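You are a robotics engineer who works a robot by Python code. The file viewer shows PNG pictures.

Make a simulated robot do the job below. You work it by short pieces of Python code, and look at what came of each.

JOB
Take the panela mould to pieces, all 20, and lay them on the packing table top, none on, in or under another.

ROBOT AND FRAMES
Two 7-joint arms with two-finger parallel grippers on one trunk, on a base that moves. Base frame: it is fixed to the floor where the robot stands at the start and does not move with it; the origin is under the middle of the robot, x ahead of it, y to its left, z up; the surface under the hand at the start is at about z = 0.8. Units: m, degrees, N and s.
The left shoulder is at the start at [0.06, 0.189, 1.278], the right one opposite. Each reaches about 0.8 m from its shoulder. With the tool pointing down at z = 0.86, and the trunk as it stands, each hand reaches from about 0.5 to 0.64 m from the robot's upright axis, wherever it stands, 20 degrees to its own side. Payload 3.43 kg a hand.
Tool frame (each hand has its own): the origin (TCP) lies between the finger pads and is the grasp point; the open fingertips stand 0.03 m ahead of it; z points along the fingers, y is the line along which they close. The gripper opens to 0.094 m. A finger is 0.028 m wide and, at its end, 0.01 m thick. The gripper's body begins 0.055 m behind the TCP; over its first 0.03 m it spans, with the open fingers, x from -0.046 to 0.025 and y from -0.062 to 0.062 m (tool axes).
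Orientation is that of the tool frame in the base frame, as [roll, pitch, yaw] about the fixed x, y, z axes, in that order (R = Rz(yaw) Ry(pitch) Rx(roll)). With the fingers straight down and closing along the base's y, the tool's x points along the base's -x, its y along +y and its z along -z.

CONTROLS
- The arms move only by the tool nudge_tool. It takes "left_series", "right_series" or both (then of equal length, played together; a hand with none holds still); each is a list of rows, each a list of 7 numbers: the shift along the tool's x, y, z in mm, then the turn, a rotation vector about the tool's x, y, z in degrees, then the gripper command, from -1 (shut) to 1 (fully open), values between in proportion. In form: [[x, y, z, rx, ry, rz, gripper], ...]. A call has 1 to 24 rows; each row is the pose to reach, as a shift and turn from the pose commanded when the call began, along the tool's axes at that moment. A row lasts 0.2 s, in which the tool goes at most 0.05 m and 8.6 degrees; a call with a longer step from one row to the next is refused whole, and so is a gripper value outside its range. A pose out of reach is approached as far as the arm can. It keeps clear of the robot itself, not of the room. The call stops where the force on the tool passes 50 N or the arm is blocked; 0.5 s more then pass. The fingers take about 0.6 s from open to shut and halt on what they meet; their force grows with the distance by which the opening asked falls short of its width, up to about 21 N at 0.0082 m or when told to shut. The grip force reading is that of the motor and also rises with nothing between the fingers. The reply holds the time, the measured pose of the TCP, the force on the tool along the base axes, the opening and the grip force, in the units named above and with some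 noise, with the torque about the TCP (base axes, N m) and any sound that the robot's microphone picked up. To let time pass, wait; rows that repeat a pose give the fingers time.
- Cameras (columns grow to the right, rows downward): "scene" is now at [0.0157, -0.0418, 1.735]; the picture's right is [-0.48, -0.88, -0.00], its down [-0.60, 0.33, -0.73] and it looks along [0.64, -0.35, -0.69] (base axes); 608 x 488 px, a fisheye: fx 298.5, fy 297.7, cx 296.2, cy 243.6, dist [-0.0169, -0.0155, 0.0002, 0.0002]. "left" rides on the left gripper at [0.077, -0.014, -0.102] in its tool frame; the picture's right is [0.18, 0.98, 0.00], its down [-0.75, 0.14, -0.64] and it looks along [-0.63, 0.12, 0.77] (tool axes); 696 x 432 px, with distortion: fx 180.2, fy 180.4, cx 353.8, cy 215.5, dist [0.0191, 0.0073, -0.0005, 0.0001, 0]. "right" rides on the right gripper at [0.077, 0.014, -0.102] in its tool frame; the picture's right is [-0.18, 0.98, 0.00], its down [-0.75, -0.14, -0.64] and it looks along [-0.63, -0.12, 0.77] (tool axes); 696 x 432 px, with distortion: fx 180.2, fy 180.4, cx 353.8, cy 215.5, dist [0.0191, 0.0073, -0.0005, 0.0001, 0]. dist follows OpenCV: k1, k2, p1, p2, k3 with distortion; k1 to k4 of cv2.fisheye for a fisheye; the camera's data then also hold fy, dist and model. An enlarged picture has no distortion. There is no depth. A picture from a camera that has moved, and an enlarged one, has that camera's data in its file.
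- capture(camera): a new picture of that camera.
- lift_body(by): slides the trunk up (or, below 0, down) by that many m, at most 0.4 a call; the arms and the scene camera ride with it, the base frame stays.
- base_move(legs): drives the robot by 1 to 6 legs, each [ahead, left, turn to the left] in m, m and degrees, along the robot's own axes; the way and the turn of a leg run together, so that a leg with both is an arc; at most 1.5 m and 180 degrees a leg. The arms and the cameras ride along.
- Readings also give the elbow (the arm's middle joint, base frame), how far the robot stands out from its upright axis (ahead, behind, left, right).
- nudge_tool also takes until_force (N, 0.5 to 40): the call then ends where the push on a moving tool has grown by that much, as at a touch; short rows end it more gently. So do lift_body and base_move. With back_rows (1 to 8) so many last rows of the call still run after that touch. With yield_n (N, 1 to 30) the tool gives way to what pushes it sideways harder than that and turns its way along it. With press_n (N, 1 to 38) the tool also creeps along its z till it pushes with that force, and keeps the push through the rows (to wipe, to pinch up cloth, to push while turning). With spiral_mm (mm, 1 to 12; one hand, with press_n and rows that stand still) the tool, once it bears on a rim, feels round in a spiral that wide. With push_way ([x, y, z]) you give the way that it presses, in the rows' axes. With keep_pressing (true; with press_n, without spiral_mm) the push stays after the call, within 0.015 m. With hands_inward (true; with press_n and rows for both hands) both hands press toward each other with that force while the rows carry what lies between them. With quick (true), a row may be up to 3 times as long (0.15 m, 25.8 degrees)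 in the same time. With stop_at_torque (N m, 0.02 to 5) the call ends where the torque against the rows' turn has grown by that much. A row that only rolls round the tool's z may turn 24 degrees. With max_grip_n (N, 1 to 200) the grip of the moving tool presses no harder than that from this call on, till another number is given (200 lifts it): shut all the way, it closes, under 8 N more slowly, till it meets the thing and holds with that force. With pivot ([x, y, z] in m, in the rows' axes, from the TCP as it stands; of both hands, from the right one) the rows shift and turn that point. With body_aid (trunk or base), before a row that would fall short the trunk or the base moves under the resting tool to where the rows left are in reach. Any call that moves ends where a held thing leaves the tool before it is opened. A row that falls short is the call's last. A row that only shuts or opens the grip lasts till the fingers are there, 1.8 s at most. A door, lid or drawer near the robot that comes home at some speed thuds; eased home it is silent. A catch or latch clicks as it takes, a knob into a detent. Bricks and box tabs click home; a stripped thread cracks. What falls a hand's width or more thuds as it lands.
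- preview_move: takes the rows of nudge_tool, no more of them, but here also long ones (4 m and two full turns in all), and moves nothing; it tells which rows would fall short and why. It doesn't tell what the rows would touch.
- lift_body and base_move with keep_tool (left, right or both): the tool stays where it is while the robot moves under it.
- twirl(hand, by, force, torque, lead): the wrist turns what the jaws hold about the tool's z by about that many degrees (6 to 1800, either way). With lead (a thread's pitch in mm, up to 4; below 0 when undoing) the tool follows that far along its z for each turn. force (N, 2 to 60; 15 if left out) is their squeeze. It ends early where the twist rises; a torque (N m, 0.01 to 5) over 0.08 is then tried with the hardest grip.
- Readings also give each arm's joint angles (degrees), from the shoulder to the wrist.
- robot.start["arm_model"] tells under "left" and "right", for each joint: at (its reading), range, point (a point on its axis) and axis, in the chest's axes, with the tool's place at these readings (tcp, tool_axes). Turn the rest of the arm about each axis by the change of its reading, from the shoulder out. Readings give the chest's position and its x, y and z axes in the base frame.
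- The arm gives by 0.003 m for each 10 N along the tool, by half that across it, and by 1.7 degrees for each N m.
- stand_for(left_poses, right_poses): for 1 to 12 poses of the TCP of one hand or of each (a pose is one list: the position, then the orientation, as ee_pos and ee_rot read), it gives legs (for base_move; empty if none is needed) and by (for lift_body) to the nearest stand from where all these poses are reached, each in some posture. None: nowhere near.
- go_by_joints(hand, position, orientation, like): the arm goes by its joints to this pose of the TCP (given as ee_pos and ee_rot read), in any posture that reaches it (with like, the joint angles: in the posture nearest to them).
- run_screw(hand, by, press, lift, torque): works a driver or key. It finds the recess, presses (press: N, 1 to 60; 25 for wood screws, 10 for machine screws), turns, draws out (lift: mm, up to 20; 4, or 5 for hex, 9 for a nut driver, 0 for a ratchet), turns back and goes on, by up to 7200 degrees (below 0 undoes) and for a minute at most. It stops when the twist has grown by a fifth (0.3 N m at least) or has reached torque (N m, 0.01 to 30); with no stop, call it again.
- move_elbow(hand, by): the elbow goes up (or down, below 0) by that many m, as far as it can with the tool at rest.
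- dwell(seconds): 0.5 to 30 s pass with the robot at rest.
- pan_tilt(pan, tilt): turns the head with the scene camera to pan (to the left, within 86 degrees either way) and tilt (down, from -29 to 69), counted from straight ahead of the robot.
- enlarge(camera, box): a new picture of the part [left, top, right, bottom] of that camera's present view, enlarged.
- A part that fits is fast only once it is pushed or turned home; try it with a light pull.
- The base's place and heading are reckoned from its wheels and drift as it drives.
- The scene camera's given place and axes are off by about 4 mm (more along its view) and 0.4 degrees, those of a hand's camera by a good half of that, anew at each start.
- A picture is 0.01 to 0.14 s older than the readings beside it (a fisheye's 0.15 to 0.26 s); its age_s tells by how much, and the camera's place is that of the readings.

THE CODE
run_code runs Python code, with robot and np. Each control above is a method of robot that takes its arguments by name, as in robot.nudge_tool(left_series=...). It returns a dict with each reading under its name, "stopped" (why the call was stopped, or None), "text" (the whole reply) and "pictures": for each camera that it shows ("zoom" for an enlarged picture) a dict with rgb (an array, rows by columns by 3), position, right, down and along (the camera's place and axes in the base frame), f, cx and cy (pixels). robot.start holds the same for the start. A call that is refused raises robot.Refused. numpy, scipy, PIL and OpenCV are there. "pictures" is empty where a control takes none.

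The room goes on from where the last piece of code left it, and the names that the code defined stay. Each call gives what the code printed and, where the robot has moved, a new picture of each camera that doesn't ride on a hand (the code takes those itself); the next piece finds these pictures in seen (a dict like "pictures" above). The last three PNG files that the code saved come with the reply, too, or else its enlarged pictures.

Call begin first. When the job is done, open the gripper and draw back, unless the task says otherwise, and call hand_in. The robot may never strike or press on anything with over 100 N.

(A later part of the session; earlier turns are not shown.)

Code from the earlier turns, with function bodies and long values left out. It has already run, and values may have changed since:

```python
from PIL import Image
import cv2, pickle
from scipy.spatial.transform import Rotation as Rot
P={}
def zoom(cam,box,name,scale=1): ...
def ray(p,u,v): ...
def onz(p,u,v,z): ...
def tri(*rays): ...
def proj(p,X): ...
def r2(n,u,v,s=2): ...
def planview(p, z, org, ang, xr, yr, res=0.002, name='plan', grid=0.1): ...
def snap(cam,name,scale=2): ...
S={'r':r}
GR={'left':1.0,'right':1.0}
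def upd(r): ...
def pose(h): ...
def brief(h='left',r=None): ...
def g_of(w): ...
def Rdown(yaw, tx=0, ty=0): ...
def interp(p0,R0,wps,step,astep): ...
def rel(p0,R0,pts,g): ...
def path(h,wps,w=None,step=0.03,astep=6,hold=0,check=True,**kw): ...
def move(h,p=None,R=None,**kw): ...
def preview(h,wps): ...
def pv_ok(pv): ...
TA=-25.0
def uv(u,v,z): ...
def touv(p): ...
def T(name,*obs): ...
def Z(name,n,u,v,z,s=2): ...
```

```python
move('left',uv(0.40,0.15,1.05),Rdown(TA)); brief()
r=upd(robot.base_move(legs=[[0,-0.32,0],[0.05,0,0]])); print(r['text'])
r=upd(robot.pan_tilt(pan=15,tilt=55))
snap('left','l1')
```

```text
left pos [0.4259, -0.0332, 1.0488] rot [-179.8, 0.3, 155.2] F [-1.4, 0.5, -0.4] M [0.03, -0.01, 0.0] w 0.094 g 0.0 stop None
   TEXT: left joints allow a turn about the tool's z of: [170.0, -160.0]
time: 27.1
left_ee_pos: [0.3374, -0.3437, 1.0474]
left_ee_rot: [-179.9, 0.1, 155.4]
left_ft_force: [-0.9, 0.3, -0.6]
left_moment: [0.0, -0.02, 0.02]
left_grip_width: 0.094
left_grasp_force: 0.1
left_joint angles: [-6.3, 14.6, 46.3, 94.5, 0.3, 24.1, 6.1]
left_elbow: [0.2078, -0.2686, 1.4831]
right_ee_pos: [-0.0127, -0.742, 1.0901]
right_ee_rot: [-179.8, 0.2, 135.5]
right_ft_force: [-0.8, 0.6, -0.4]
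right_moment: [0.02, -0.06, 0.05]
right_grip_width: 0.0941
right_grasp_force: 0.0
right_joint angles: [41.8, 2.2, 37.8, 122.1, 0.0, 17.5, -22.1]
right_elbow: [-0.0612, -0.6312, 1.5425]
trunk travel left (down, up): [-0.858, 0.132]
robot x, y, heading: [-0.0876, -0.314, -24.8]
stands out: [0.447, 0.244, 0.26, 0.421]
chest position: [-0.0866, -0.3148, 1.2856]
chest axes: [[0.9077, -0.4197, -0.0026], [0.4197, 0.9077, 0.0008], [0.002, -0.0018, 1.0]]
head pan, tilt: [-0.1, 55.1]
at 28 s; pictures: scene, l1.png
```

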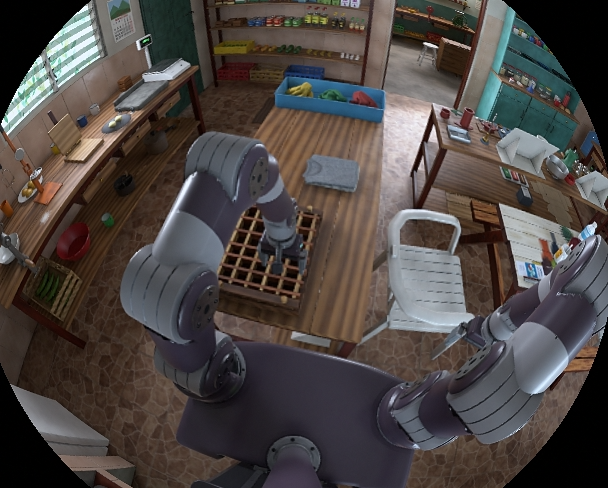

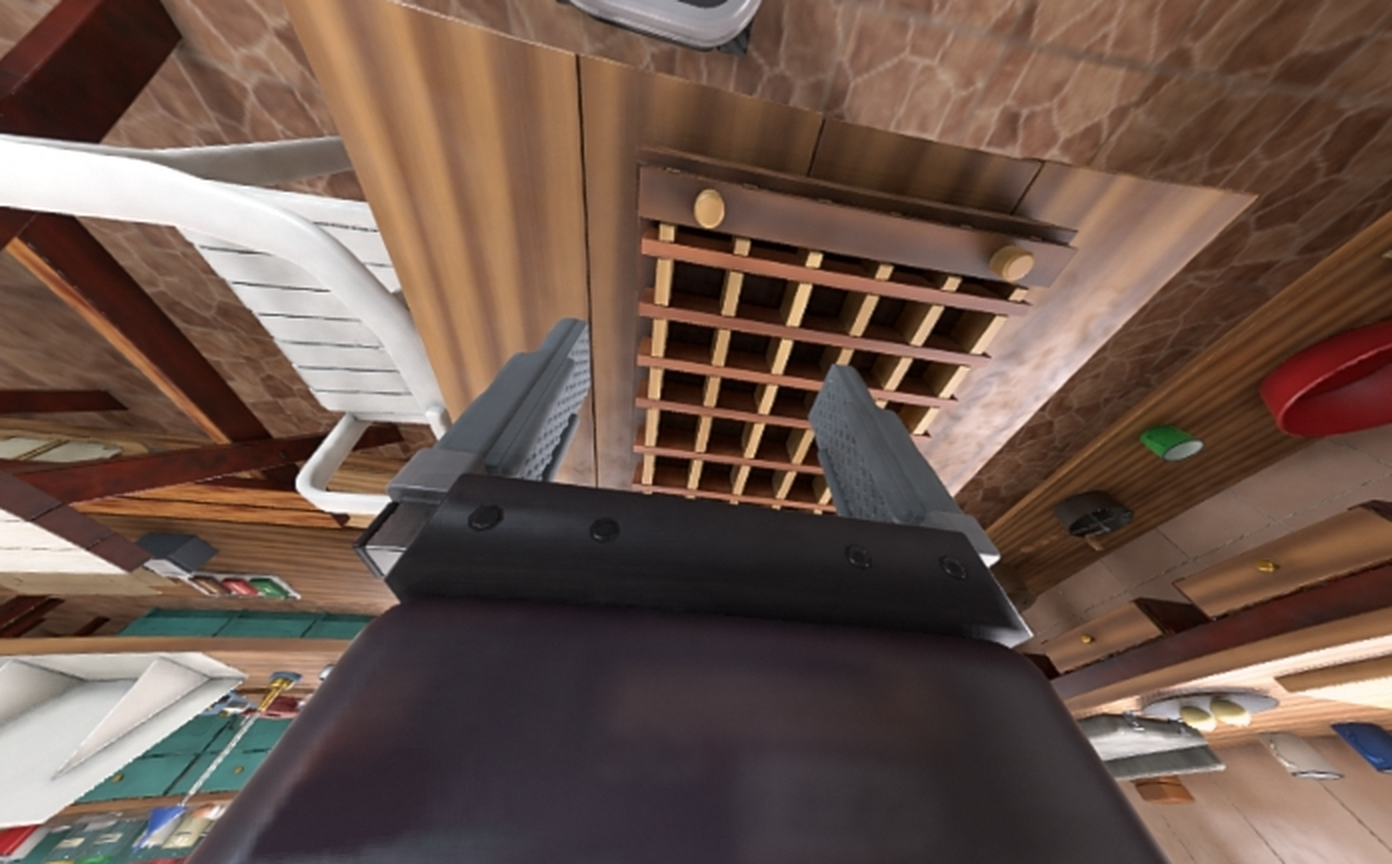

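```python
move('left',uv(0.48,-0.32,0.95),Rdown(TA),w=0.0); 
move('left',uv(0.48,-0.32,0.86),Rdown(TA),hold=2); brief()
zoom('left',[300,120,420,260],'z1',2)
r=move('left',uv(0.48,-0.32,0.81),Rdown(TA),step=0.003,until_force=3); brief()
r=upd(robot.dwell(seconds=0.5)); brief()
zoom('left',[300,120,420,260],'z2',2)
move('left',uv(0.48,-0.32,0.90),Rdown(TA)); brief()
```

```text
left pos [0.2996, -0.4915, 0.859] rot [-179.7, 0.0, 154.9] F [0.9, -0.9, 0.5] M [0.01, 0.0, -0.01] w 0.0 g 16.5 stop None
   TEXT: left joints allow a turn about the tool's z of: [200.0, -140.0]
z1 (434, 696, 3) {'position': array([ 0.2246, -0.4718,  0.9619]), 'right': array([ 0.2495,  0.9684, -0.0042]), 'down': array([ 0.7419, -0.1883,  0.6434]), 'along': array([ 0.6224, -0.1636, -0.7654]), 'f': 562.1, 'cx': 328.7, 'cy': 295.5, 'age_s': 0.028}
left pos [0.3004, -0.4923, 0.8298] rot [179.5, -0.1, 154.9] F [0.2, 0.0, 0.1] M [0.03, 0.02, 0.04] w 0.0 g 16.6 stop stopped in row 12 (left hand): the force on the tool changed by as much as was asked; the commanded pose now lies on the row's line, as far along as the tool got
   TEXT: left joints allow a turn about the tool's z of: [200.0, -140.0] | stopped in row 12 (left hand): the force on the tool changed by as much as was asked; the commanded pose now lies on the row's line, as far along as the tool got
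left pos [0.3004, -0.4923, 0.8298] rot [179.5, -0.1, 154.9] F [0.2, 0.0, 0.1] M [0.03, 0.02, 0.04] w 0.0 g 16.6 stop stopped in row 12 (left hand): the force on the tool changed by as much as was asked; the commanded pose now lies on the row's line, as far along as the tool got
   TEXT: left joints allow a turn about the tool's z of: [200.0, -140.0] | stopped in row 12 (left hand): the force on the tool changed by as much as was asked; the commanded pose now lies on the row's line, as far along as the tool got
left pos [0.3004, -0.4922, 0.8299] rot [179.5, -0.1, 154.9] F [0.6, 0.3, -0.4] M [0.01, 0.0, -0.01] w 0.0 g 16.2 stop None
z2 (434, 696, 3) {'position': array([ 0.2251, -0.4736,  0.9333]), 'right': array([0.2498, 0.9683, 0.0063]), 'down': array([ 0.743 , -0.1958,  0.64  ]), 'along': array([ 0.621 , -0.1552, -0.7683]), 'f': 562.1, 'cx': 328.7, 'cy': 295.5, 'age_s': 0.028}
left pos [0.3009, -0.4921, 0.9006] rot [-179.9, 0.1, 154.9] F [-0.1, 0.7, -0.1] M [-0.01, -0.01, -0.01] w 0.0 g 16.6 stop None
   TEXT: left joints allow a turn about the tool's z of: [200.0, -140.0]
at 36 s; pictures: scene, z1.png, z2.png
```

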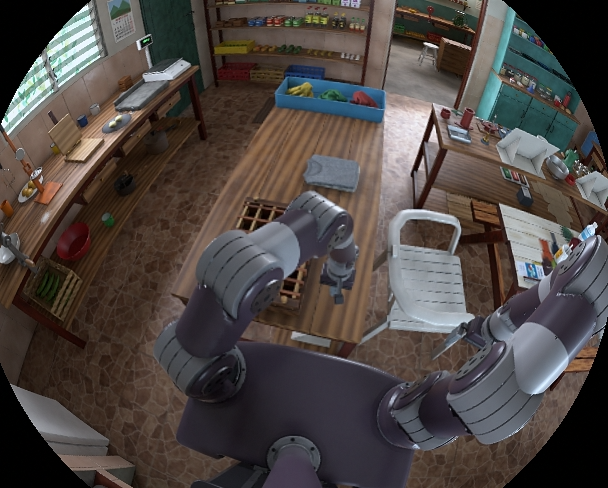

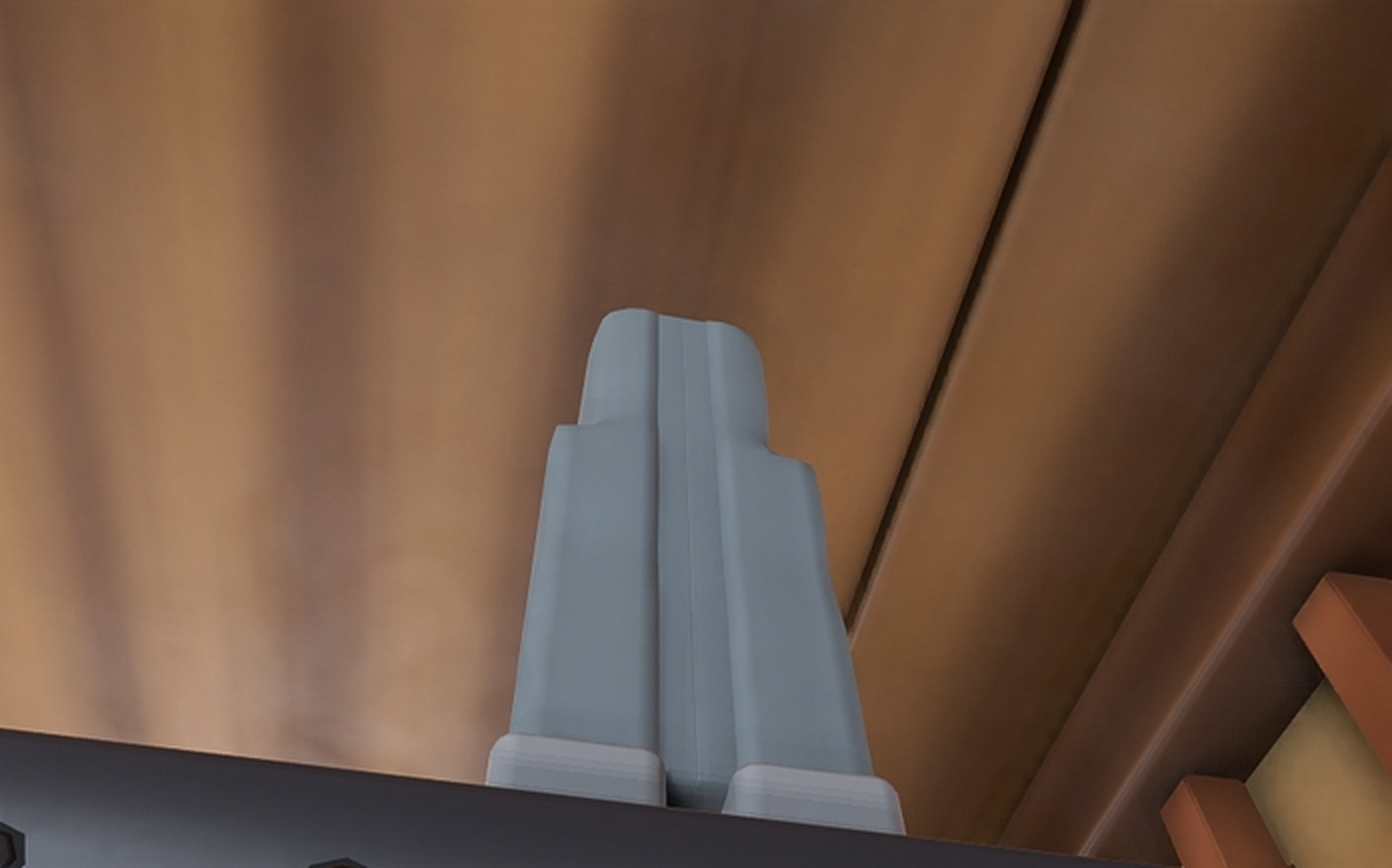

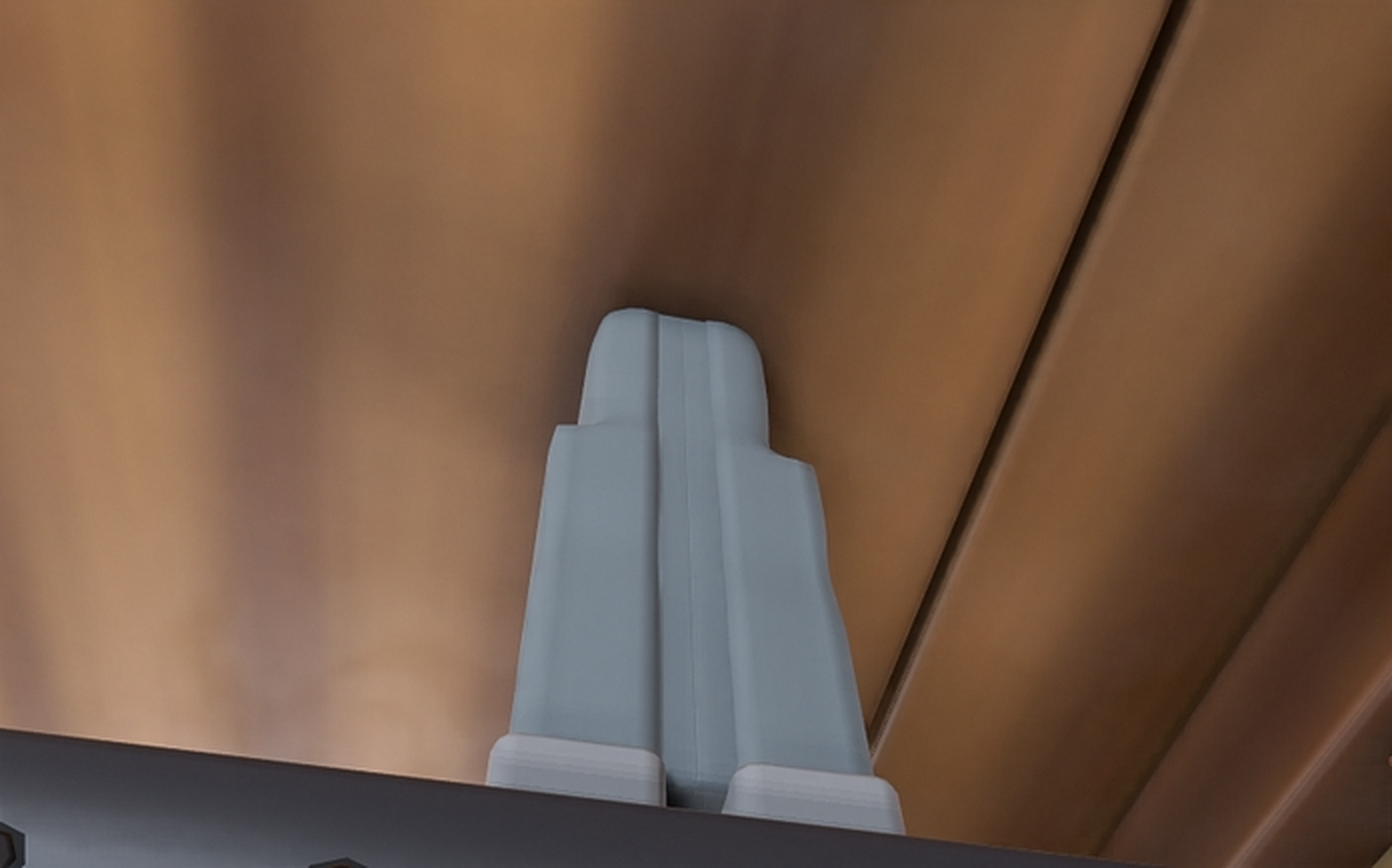

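```python
p0,R0=pose('left')
z1=zoom('left',[300,120,420,260],'z1',2)
pts=np.array([[0.014,0,0.03],[0.014,0,0.0],[0.014,0,-0.03],[0.014,0.01,0.03],[0.014,-0.01,0.03]])
print(proj(z1,p0+R0.apply(pts))*2+.5)
print('cam in tool',R0.inv().apply(z1['position']-p0))
# mould model (a along long slats from near pegs, b to the left)
CA=np.array([0.030,0.076,0.122,0.168,0.2303,0.2926,0.355]); LB=np.array([0.135,0.081,0.027,-0.027,-0.081,-0.135])
ZT=0.866; PA=0.3868; PB=0.1077
M={'x':uv(0.412,-0.0676,0)[0],'y':uv(0.412,-0.0676,0)[1],'th':-23.55}
def mw(a,b,z,m=None):
    m=m or M; c,s=np.cos(np.radians(m['th'])),np.sin(np.radians(m['th']))
    a,b,z=np.broadcast_arrays(np.asarray(a,float),np.asarray(b,float),np.asarray(z,float))
    return np.stack([m['x']+c*a-s*b,m['y']+s*a+c*b,z],-1)
def wm(p,m=None):
    m=m or M; c,s=np.cos(np.radians(m['th'])),np.sin(np.radians(m['th']))
    p=np.asarray(p,float); dx,dy=p[...,0]-m['x'],p[...,1]-m['y']
    return np.stack([c*dx+s*dy,-s*dx+c*dy,p[...,2]],-1)
def mplan(p,z,ar,br,res,name=None,grid=0): return planview(p,z,(M['x'],M['y']),M['th'],ar,br,res=res,name=name,grid=grid)
move('left',uv(0.48,-0.32,1.0),Rdown(TA),w=0.094)
for i,(a,b) in enumerate([(0.08,-0.10),(0.12,0.05)]):
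    move('left',mw(a,b,1.02),Rdown(M['th']),hold=2); brief()
    p=zoom('left',[150,0,560,240],'v%d'%i,2)
    mplan(p,ZT,(-0.05,0.3),(-0.2,0.2),0.0004,'p%d'%i,0.05)
```

```text
z1 (434, 696, 3) {'position': array([ 0.2249, -0.4737,  1.0041]), 'right': array([ 0.2499,  0.9682, -0.0012]), 'down': array([ 0.7423, -0.1908,  0.6424]), 'along': array([ 0.6217, -0.1614, -0.7664]), 'f': 562.1, 'cx': 328.7, 'cy': 295.5, 'age_s': 0.028}
[[688.0767 307.1037]
 [694.0647 432.0467]
 [702.8742 615.8641]
 [764.0631 320.373 ]
 [610.8227 293.6131]]
cam in tool [ 0.0764 -0.0158 -0.1036]
left pos [0.3784, -0.3607, 1.0189] rot [179.9, -0.2, 156.4] F [0.0, 0.1, 0.7] M [0.02, 0.03, 0.02] w 0.094 g 0.0 stop None
   TEXT: left joints allow a turn about the tool's z of: [170.0, -160.0]
v0 (434, 696, 3) {'position': array([ 0.3031, -0.343 ,  1.1218]), 'right': array([0.2244, 0.9745, 0.0035]), 'down': array([ 0.7484, -0.1746,  0.6399]), 'along': array([ 0.6242, -0.141 , -0.7685]), 'f': 316.3, 'cx': 346.1, 'cy': 377.3, 'age_s': 0.033}
left pos [0.4753, -0.2365, 1.0184] rot [-179.9, 0.1, 156.3] F [0.6, 0.0, -0.4] M [-0.01, 0.02, 0.04] w 0.094 g 0.1 stop None
   TEXT: left joints allow a turn about the tool's z of: [150.0, -180.0]
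v1 (434, 696, 3) {'position': array([ 0.3997, -0.2194,  1.1208]), 'right': array([ 0.2267,  0.974 , -0.0029]), 'down': array([ 0.7464, -0.1718,  0.6428]), 'along': array([ 0.6256, -0.1479, -0.766 ]), 'f': 316.3, 'cx': 346.1, 'cy': 377.3, 'age_s': 0.023}
at 42 s; pictures: scene, p0.png, v1.png, p1.png
```

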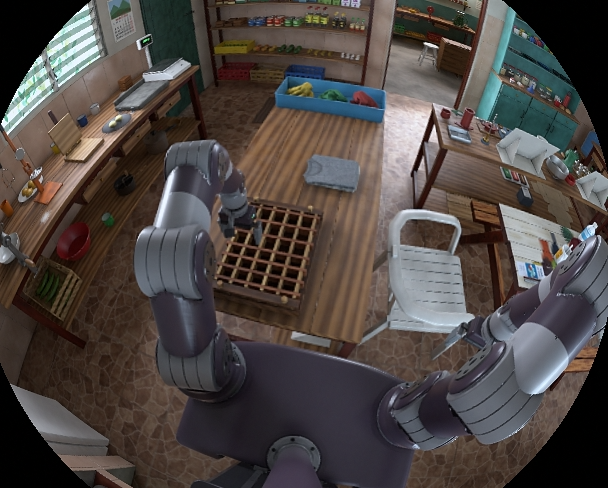

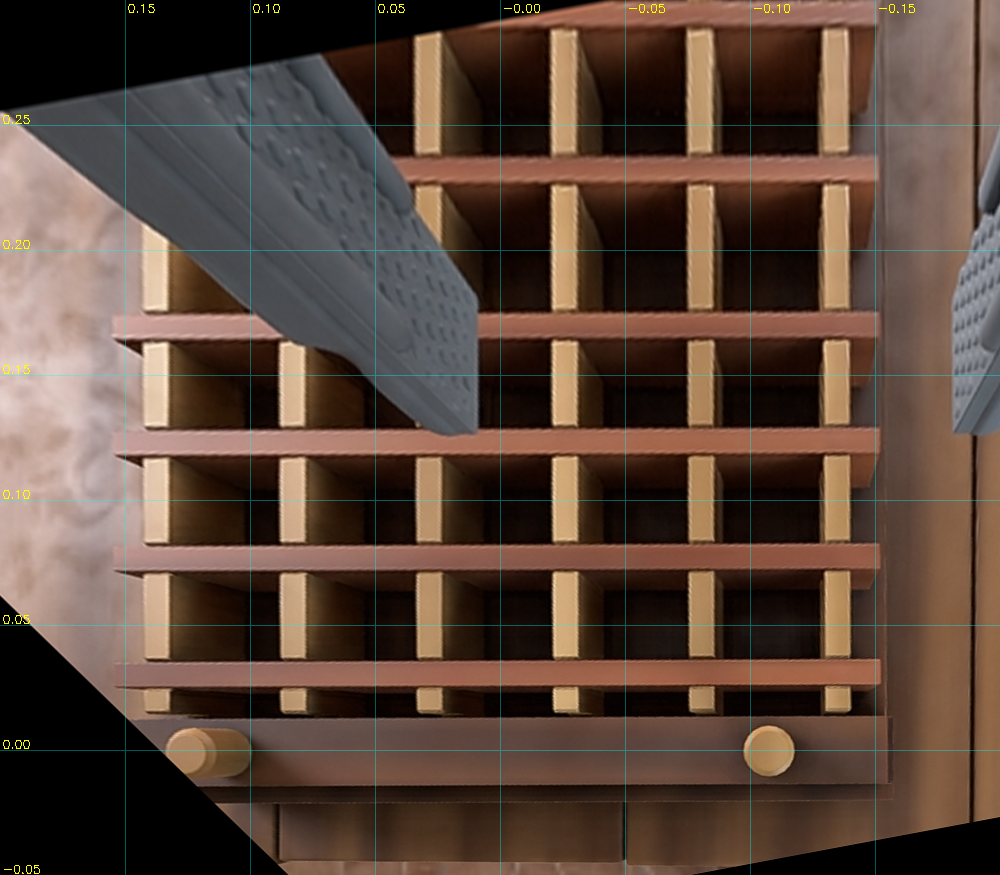

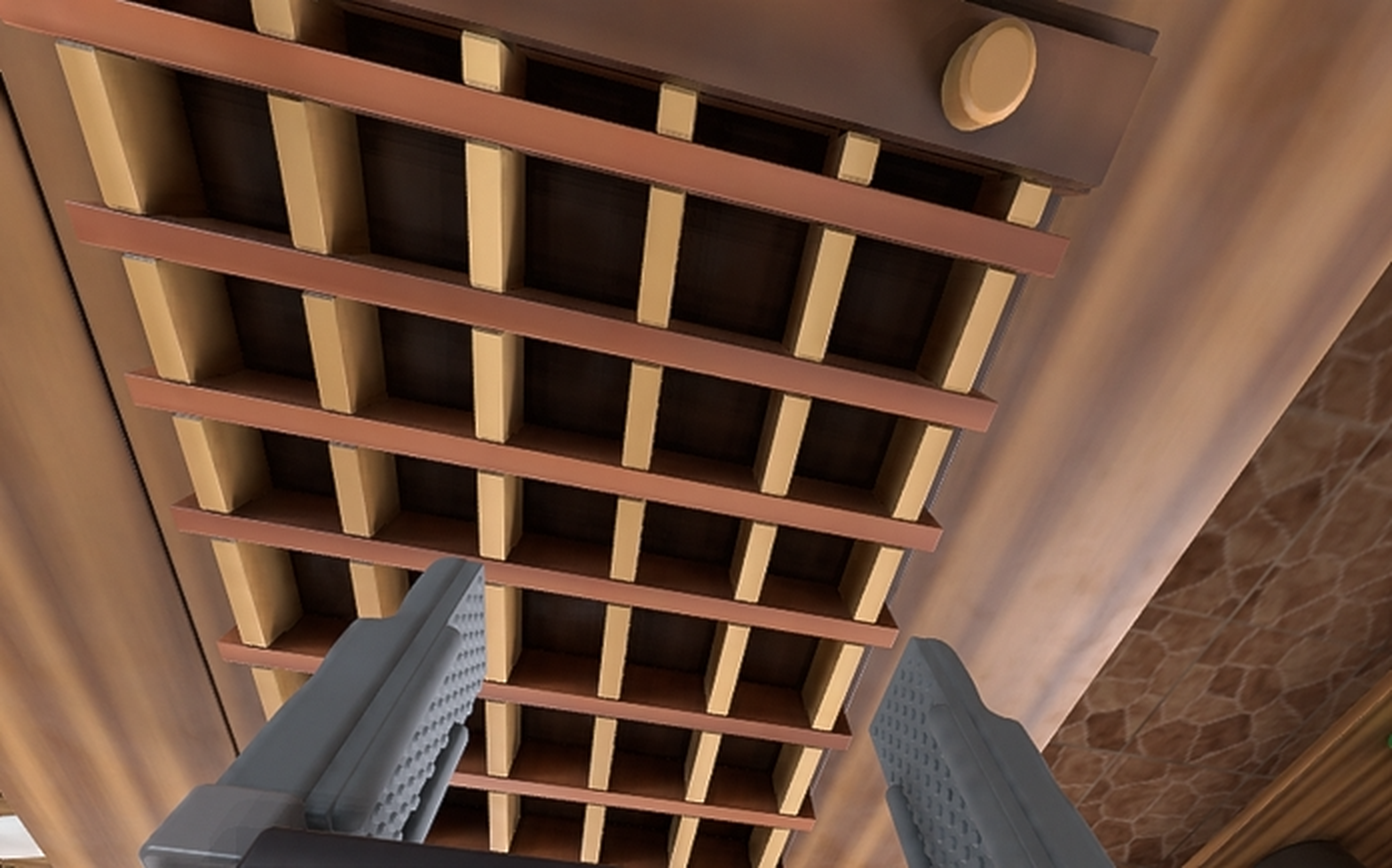

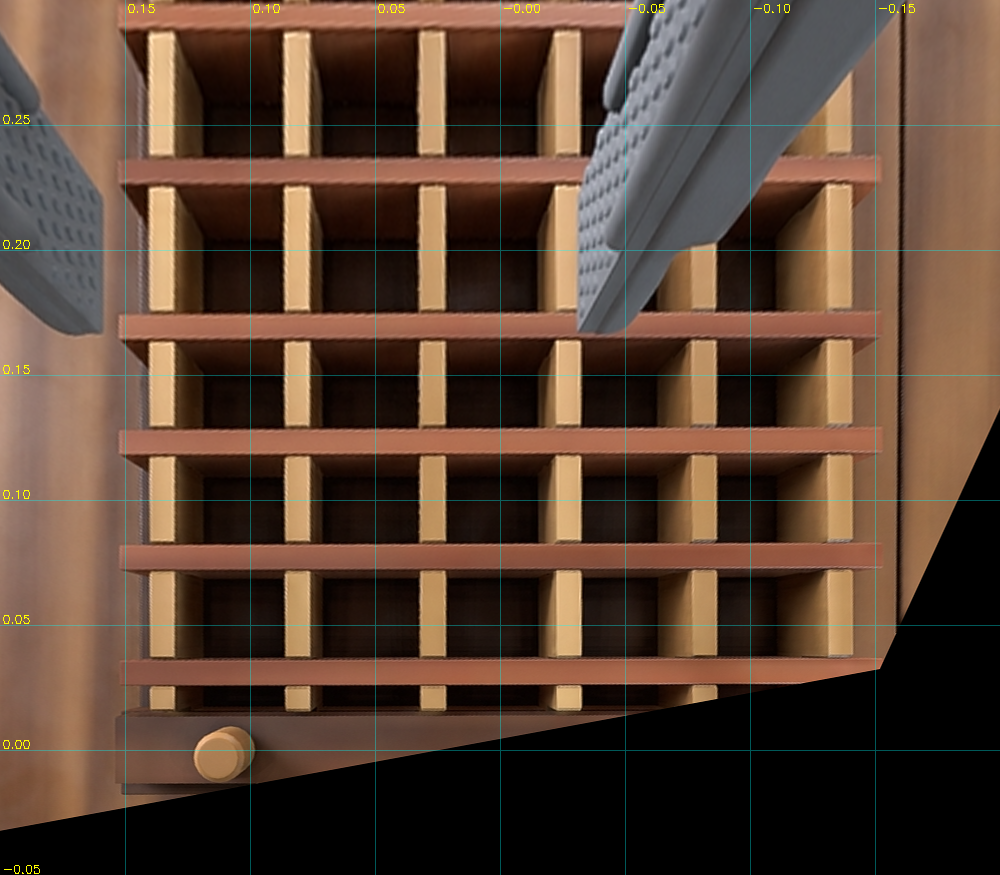

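```python
from scipy import ndimage as ndi, optimize as opt
ZT=0.868
PRES={'c':set(range(7)),'l':set(range(6))}
def model_pts():
    A=[];B=[]
    for i in PRES['c']:
        for b in np.arange(-0.15,0.151,0.004):
            A+=[(CA[i]-0.005,b),(CA[i]+0.005,b)]
    for j in PRES['l']:
        for a in np.arange(0.018,0.37,0.004):
            if np.min(abs(a-CA))>0.007: B+=[(a,LB[j]-0.005),(a,LB[j]+0.005)]
        for i in set(range(7))-PRES['c']:
            for db in (-0.003,-0.0015,0,0.0015,0.003):
                A+=[(CA[i]-0.0055,LB[j]+db),(CA[i]+0.0055,LB[j]+db)]
    return np.array(A).reshape(-1,2),np.array(B).reshape(-1,2)
def fit(p,rng=0.012,arng=1.5,z=None,apply=True,name='fit'):
    z=z or ZT
    ar=(-0.07,0.46); br=(-0.22,0.22); res=0.0005
    im=mplan(p,z,ar,br,res); f=im.astype(np.float32)
    valid=(f.sum(2)>0)&~((f[...,2]>=f[...,0]*0.92)&(f.sum(2)>120))
    valid=ndi.binary_erosion(valid,iterations=4)
    g=np.sqrt(f)
    def grad(sig):
        ga=np.sqrt(sum(ndi.gaussian_filter(g[...,k],sig,order=(1,0))**2 for k in range(3)))*sig
        gb=np.sqrt(sum(ndi.gaussian_filter(g[...,k],sig,order=(0,1))**2 for k in range(3)))*sig
        return np.minimum(ga,3)*valid,np.minimum(gb,3)*valid
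    ga,gb=grad(2.0)
    A,B=model_pts(); c0=np.array([0.19,0])
    def tr(Q,x):
        c,s=np.cos(np.radians(x[2])),np.sin(np.radians(x[2])); q=Q-c0
        return np.stack([c*q[:,0]-s*q[:,1]+x[0],s*q[:,0]+c*q[:,1]+x[1]],1)+c0
    def pix(Q): return [(ar[1]-Q[:,0])/res,(br[1]-Q[:,1])/res]
    def sa(x): return ndi.map_coordinates(ga,pix(tr(A,x)),order=1).sum()
    def sb(x): return ndi.map_coordinates(gb,pix(tr(B,x)),order=1).sum()
    best=None; ds=np.arange(-rng,rng+1e-6,0.001)
    for t in np.arange(-arng,arng+1e-6,0.25):
        da=db=0
        for k in range(2):
            db=ds[np.argmax([sb([da,d,t]) for d in ds])]
            da=ds[np.argmax([sa([d,db,t]) for d in ds])]
        sc=sa([da,db,t])+sb([da,db,t])
        if best is None or sc>best[0]: best=(sc,[da,db,t])
    ga,gb=grad(1.2)
    k=np.array([0.001,0.001,0.2]); x0=np.array(best[1])
    o=opt.minimize(lambda y:-(sa(x0+y*k)+sb(x0+y*k)),np.zeros(3),method='Nelder-Mead',options={'initial_simplex':np.vstack([np.zeros(3),np.eye(3)*0.5]),'xatol':0.02,'fatol':0.1})
    x=x0+o.x*k
    v=im.copy()
    for Q in (A,B):
        r_,c_=pix(tr(Q,x))
        for i,j in zip(r_,c_): cv2.circle(v,(int(round(j)),int(round(i))),1,(0,255,0),-1)
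    if name: Image.fromarray(v).save(name+'.png')
    print('fit da,db mm, deg',np.round(x*[1000,1000,1],2),'score',round(-o.fun))
    if apply:
        o0=tr(np.zeros((1,2)),x)[0]; w=mw(o0[0],o0[1],0); M['x'],M['y']=float(w[0]),float(w[1]); M['th']+=float(x[2])
    return x
for z in (0.866,0.868,0.870):
    fit(P['v0'],z=z,apply=False); fit(P['v1'],z=z,apply=False)
fit(P['v1']); print(M)
move('left',mw(0.12,-0.27,1.05),Rdown(M['th']),hold=2); brief()
p=zoom('left',[100,0,600,260],'v2',2)
mplan(p,0.8,(-0.1,0.6),(-0.55,0.0),0.0007,'p1',0.05)
```

```text
fit da,db mm, deg [1.38 1.31 0.19] score 2577
fit da,db mm, deg [1.74 0.15 0.15] score 3307
fit da,db mm, deg [0.69 0.67 0.16] score 3015
fit da,db mm, deg [1.15 0.24 0.16] score 3098
fit da,db mm, deg [-0.05  0.16  0.22] score 2488
fit da,db mm, deg [0.5 0.  0. ] score 2166
fit da,db mm, deg [1.15 0.24 0.16] score 3098
{'x': 0.3457746638130001, 'y': -0.23609406970650243, 'th': -23.394035854111806}
left pos [0.3474, -0.5332, 1.0512] rot [-179.9, 0.2, 156.9] F [0.2, -0.2, -0.8] M [-0.03, -0.01, -0.02] w 0.094 g 0.2 stop None
   TEXT: left joints allow a turn about the tool's z of: [200.0, -140.0]
v2 (434, 696, 3) {'position': array([ 0.2729, -0.5158,  1.1541]), 'right': array([ 0.2179,  0.9759, -0.0019]), 'down': array([ 0.7471, -0.1656,  0.6438]), 'along': array([ 0.628 , -0.1417, -0.7652]), 'f': 265.1, 'cx': 352.6, 'cy': 319.8, 'age_s': 0.029}
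at 45 s; pictures: scene, fit.png, v2.png, p1.png
```

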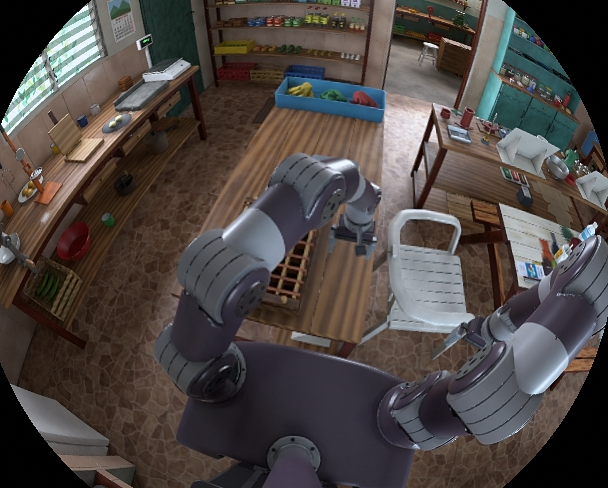

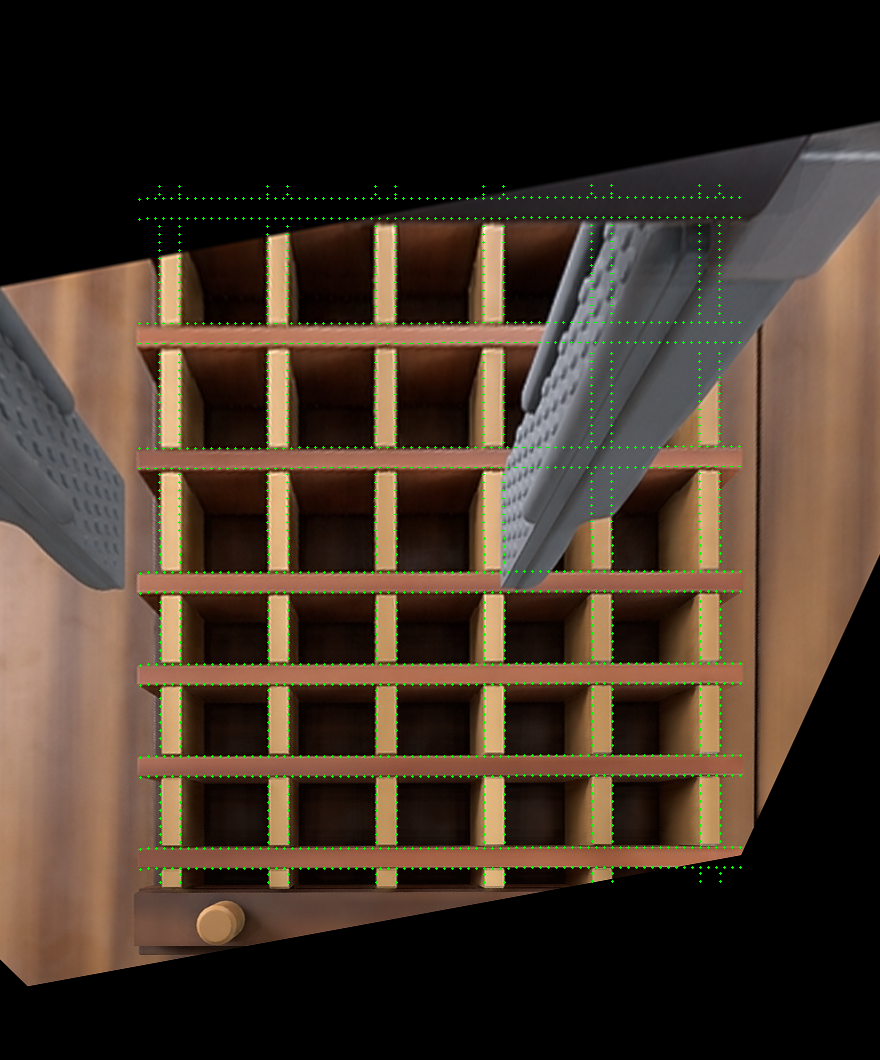

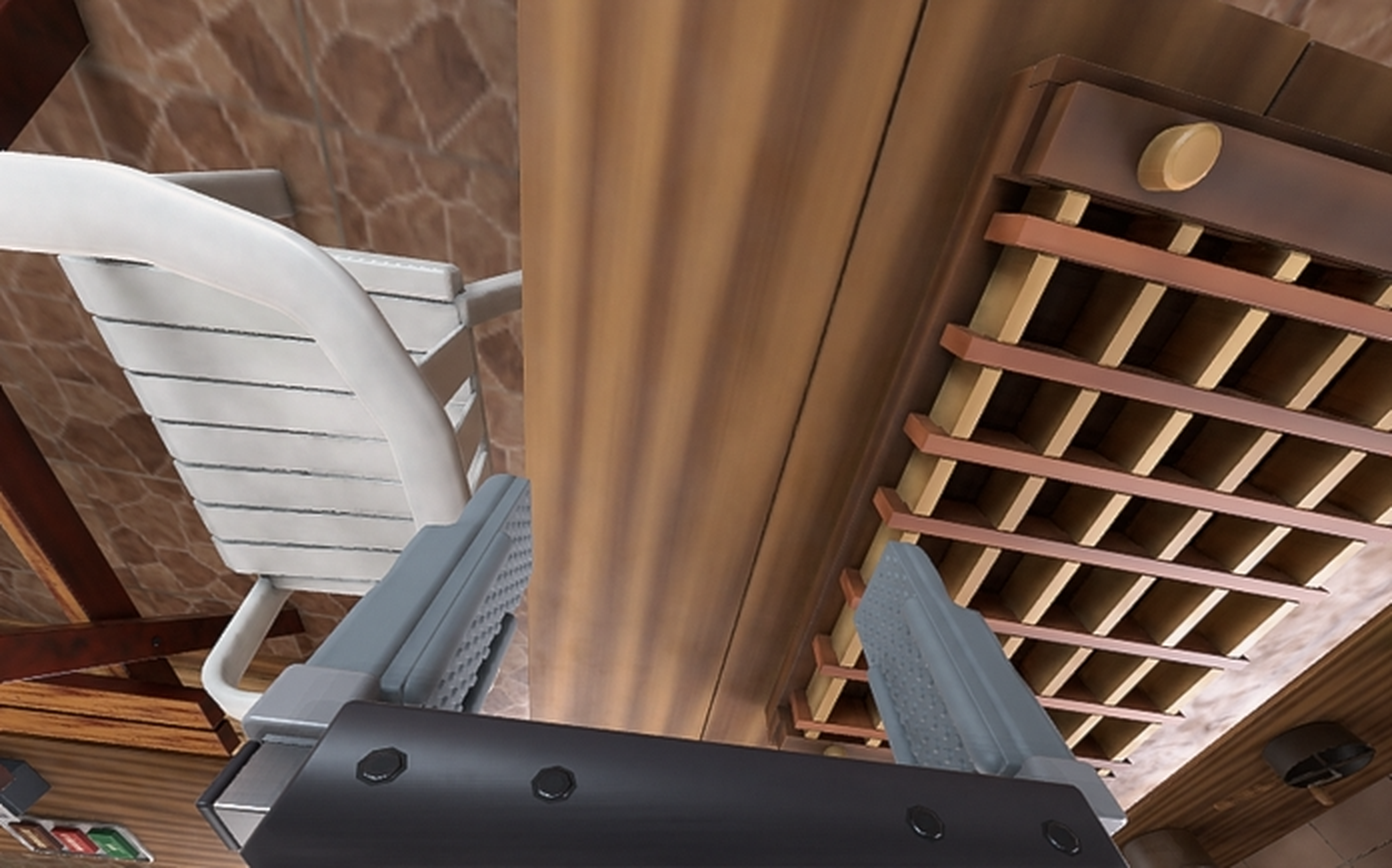

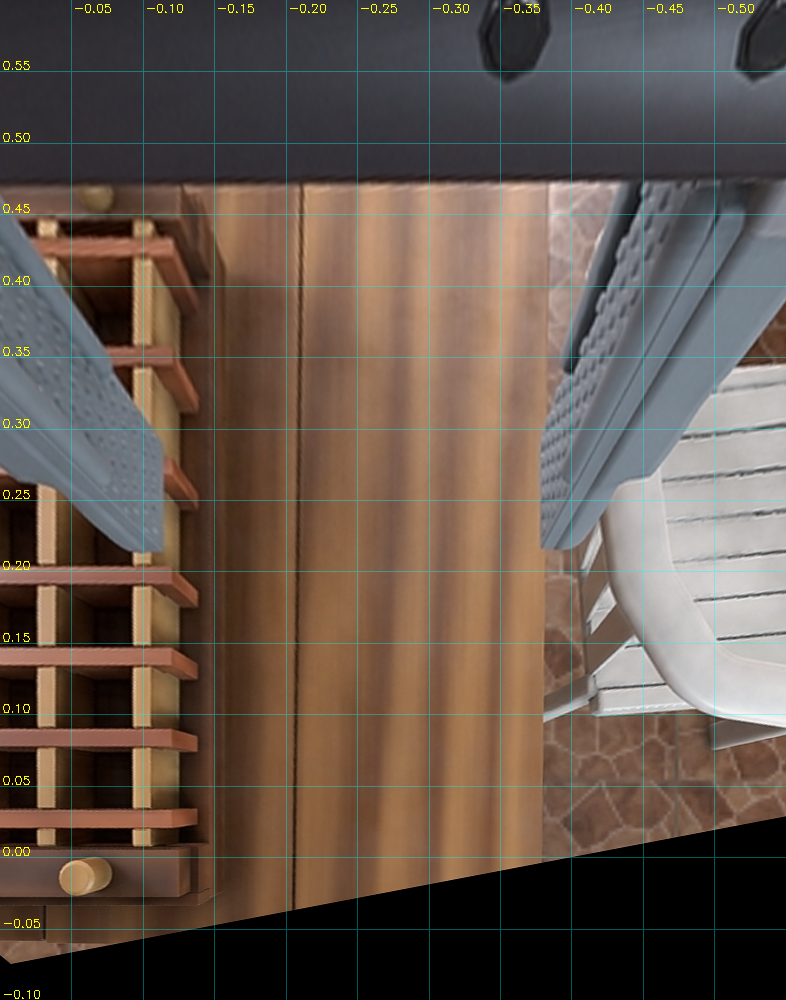

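```python
ZT=0.867
def force(h='left',s=0.6):
    r=upd(robot.dwell(seconds=s)); return np.array(r[h+'_ft_force']),np.array(r[h+'_moment'])
def settle(h,p,R,tol=0.0006,n=2,**kw):
    # correct the commanded pose by the measured error
    for i in range(n):
        p0,R0=pose(h)
        if np.linalg.norm(p0-p)<tol and np.degrees((R0.inv()*R).magnitude())<0.35: break
        move(h,p,R,hold=1,**kw)
def grip(h,w,n=1,**kw):
    GR[h]=g_of(w)
    return upd(robot.nudge_tool(**{h+'_series':[[0,0,0,0,0,0,GR[h]]]*n},**kw))
def show(h='left',tag=''):
    r=S['r']; p,R=pose(h)
    Rm=Rot.from_euler('z',-M['th'],degrees=True)
    print(tag,'abz',np.round(wm(p),4),'rot',r[h+'_ee_rot'],'Fabz',np.round(Rm.apply(r[h+'_ft_force']),1),'M',np.round(Rm.apply(r[h+'_moment']),2),'w',r[h+'_grip_width'],'g',r[h+'_grasp_force'],'| stop:',r['stopped'] and r['stopped'][:90],extra(r))
def extra(r):
    std=('time:','left_','right_','trunk travel','robot x','stands out','chest ','head pan','left joints allow','right joints allow','stopped in row')
    return [l for l in r['text'].split('\n') if not l.startswith(std)] or ''
def brief(h='left',r=None): show(h)
Rg=Rdown(M['th']-90)
move('left',mw(CA[2],0,0.99),Rg,w=0.03)
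move('left',mw(CA[2],0,0.915),Rg,hold=1); settle('left',mw(CA[2],0,0.915),Rg); show()
p=zoom('left',[200,20,510,240],'z1',2)
fit(p,apply=False,rng=0.005)
r=move('left',mw(CA[2],0,0.875),Rg,step=0.005,until_force=4); show()
zoom('left',[200,20,510,240],'z2',2)
```

```text
abz [ 0.122  -0.0012  0.9134] rot [180.0, 0.2, 66.6] Fabz [-0.8  0.1  0.6] M [-0.01 -0.   -0.01] w 0.0297 g 0.1 | stop: None 
z1 (434, 696, 3) {'position': array([ 0.4759, -0.2081,  1.017 ]), 'right': array([ 0.9753, -0.2208, -0.0009]), 'down': array([-0.1681, -0.7448,  0.6458]), 'along': array([-0.1432, -0.6296, -0.7636]), 'f': 366.0, 'cx': 345.7, 'cy': 384.4, 'age_s': 0.055}
fit da,db mm, deg [2.  1.5 0. ] score 1361
 abz [ 0.1224 -0.0002  0.8761] rot [-179.9, -0.3, 66.5] Fabz [-0.3  0.2 -1.6] M [-0.04  0.01 -0.01] w 0.0297 g 0.0 | stop: None 
z2 (434, 696, 3) {'position': array([ 0.4767, -0.2075,  0.9801]), 'right': array([ 0.975 , -0.2223, -0.0014]), 'down': array([-0.1704, -0.7511,  0.6378]), 'along': array([-0.1429, -0.6216, -0.7702]), 'f': 366.0, 'cx': 345.7, 'cy': 384.4, 'age_s': 0.048}
at 53 s; pictures: scene, z1.png, fit.png, z2.png
```

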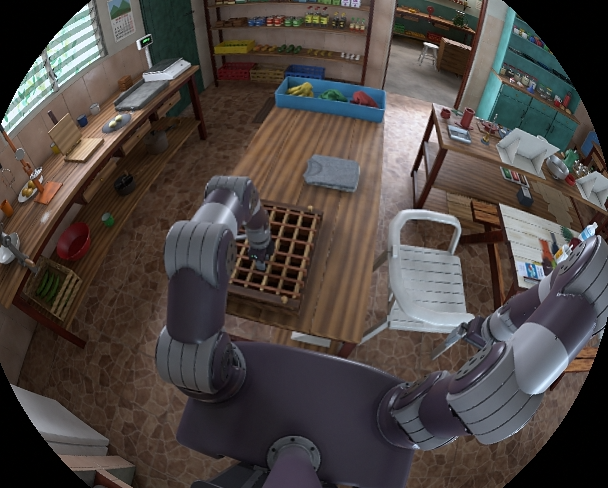

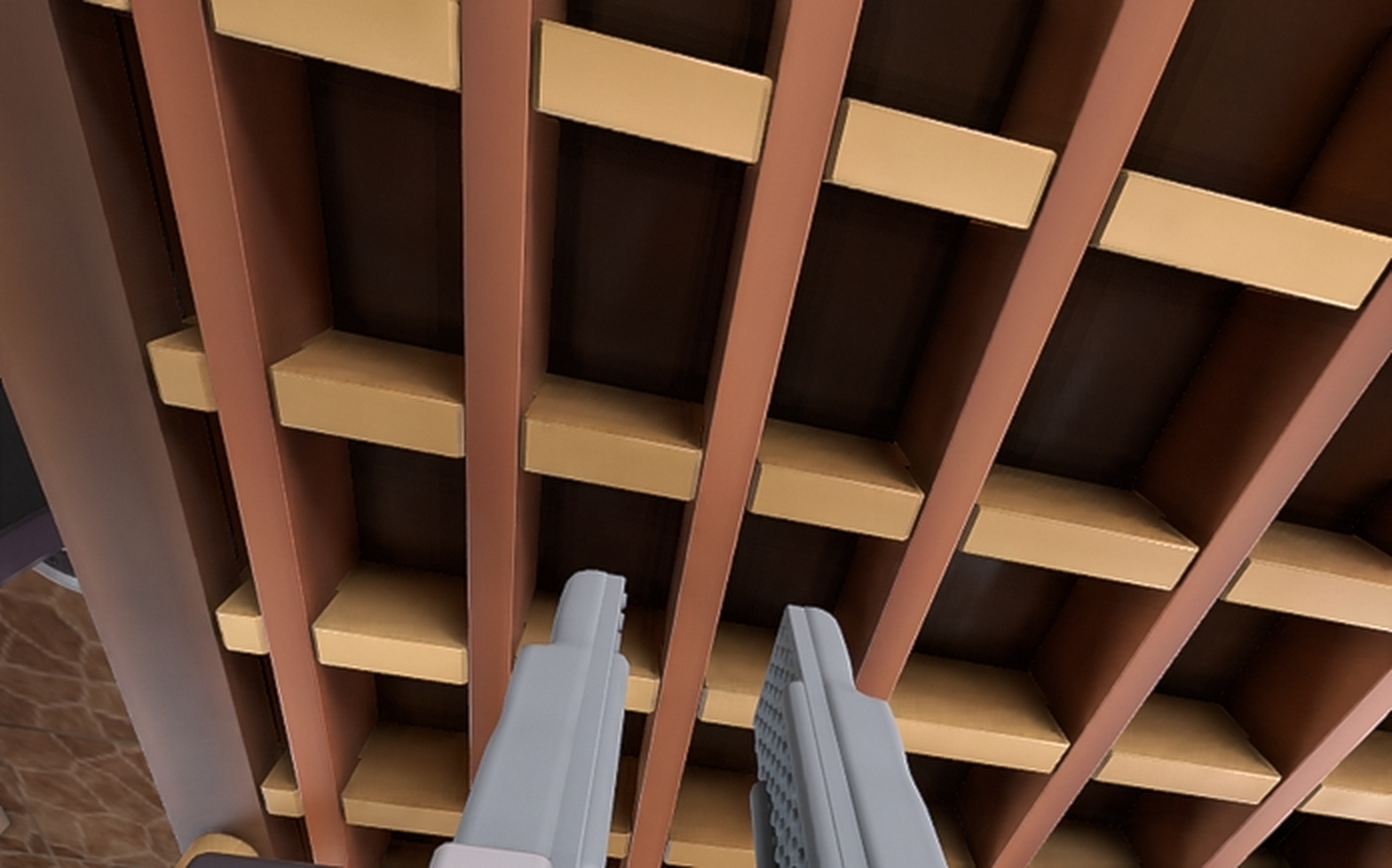

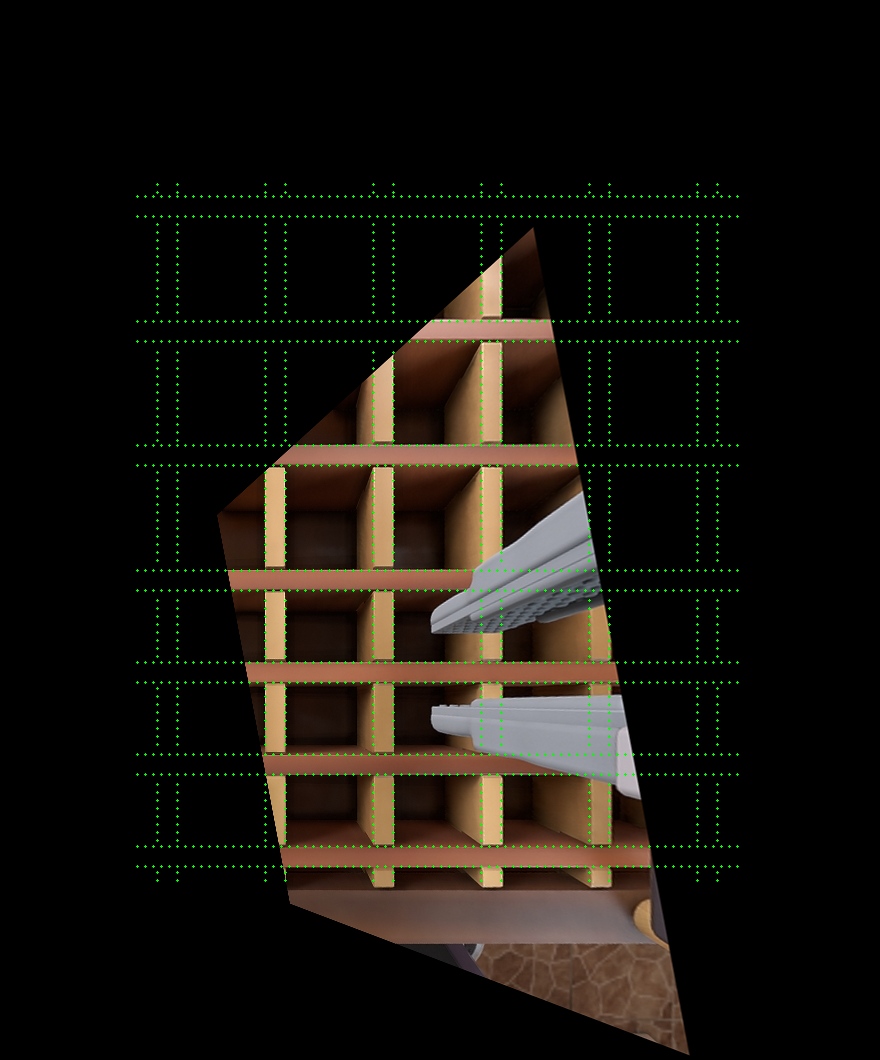

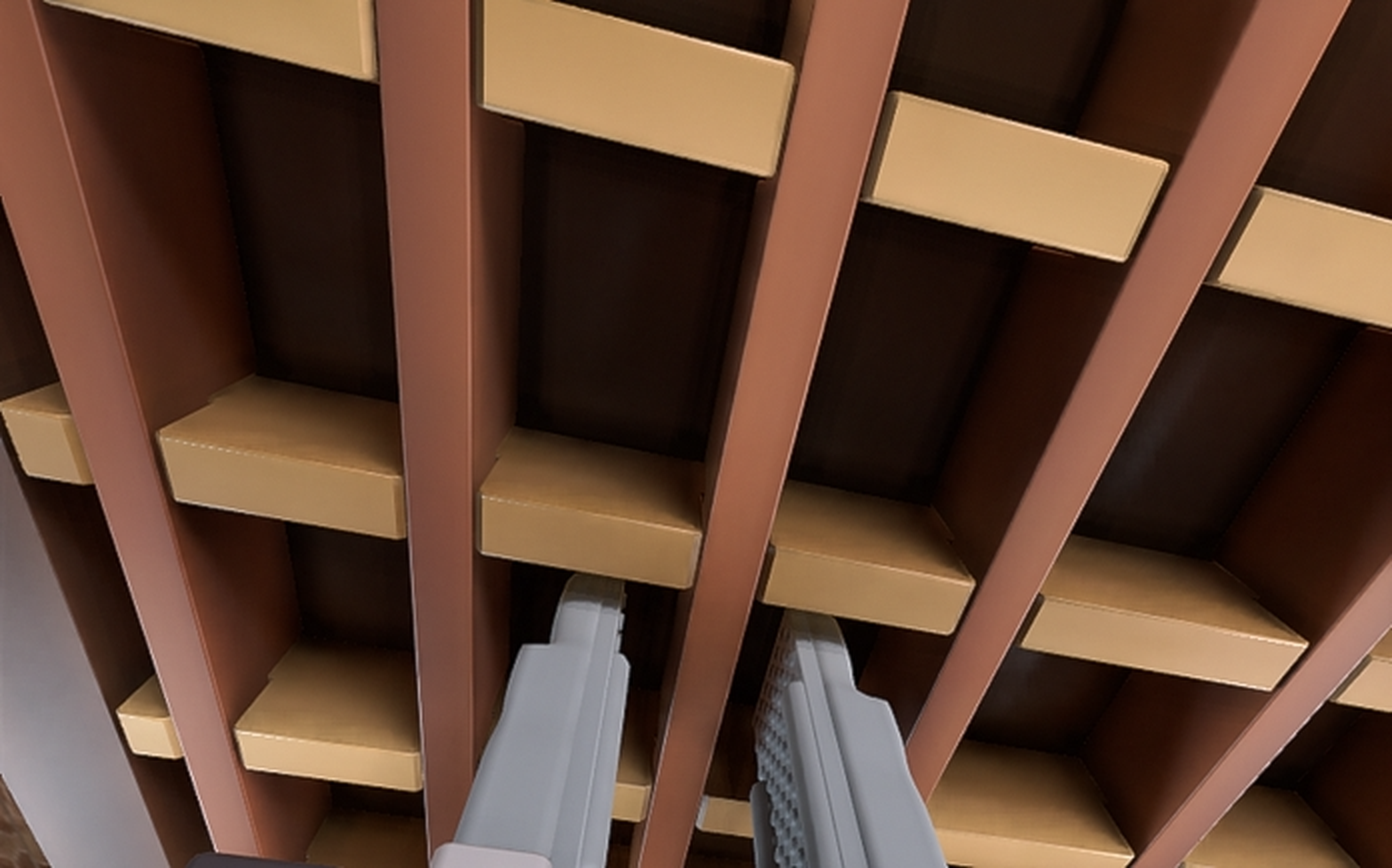

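```python
fit(P['z1'],rng=0.005,name=None)
move('left',mw(CA[2],0,0.876),Rg,hold=1); show()
F0,M0=force(s=1.0); show(tag='open')
grip('left',0.0); F1,M1=force(s=1.0); show(tag='shut')
```

```text
fit da,db mm, deg [2.  1.5 0. ] score 1361
 abz [0.1203 0.002  0.8759] rot [-179.8, 0.3, 66.6] Fabz [ 0.7 -0.4  0.1] M [ 0.03  0.01 -0.04] w 0.0297 g 0.0 | stop: None 
open abz [0.1204 0.0019 0.8762] rot [-179.9, 0.3, 66.6] Fabz [0.4 0.6 0.7] M [-0.02  0.    0.02] w 0.0297 g 0.0 | stop: None 
shut abz [0.1205 0.002  0.8764] rot [179.7, 0.1, 66.5] Fabz [-1.2 -0.6  0.2] M [0.   0.02 0.  ] w 0.0091 g 20.5 | stop: None
at 56 s; pictures: scene
```

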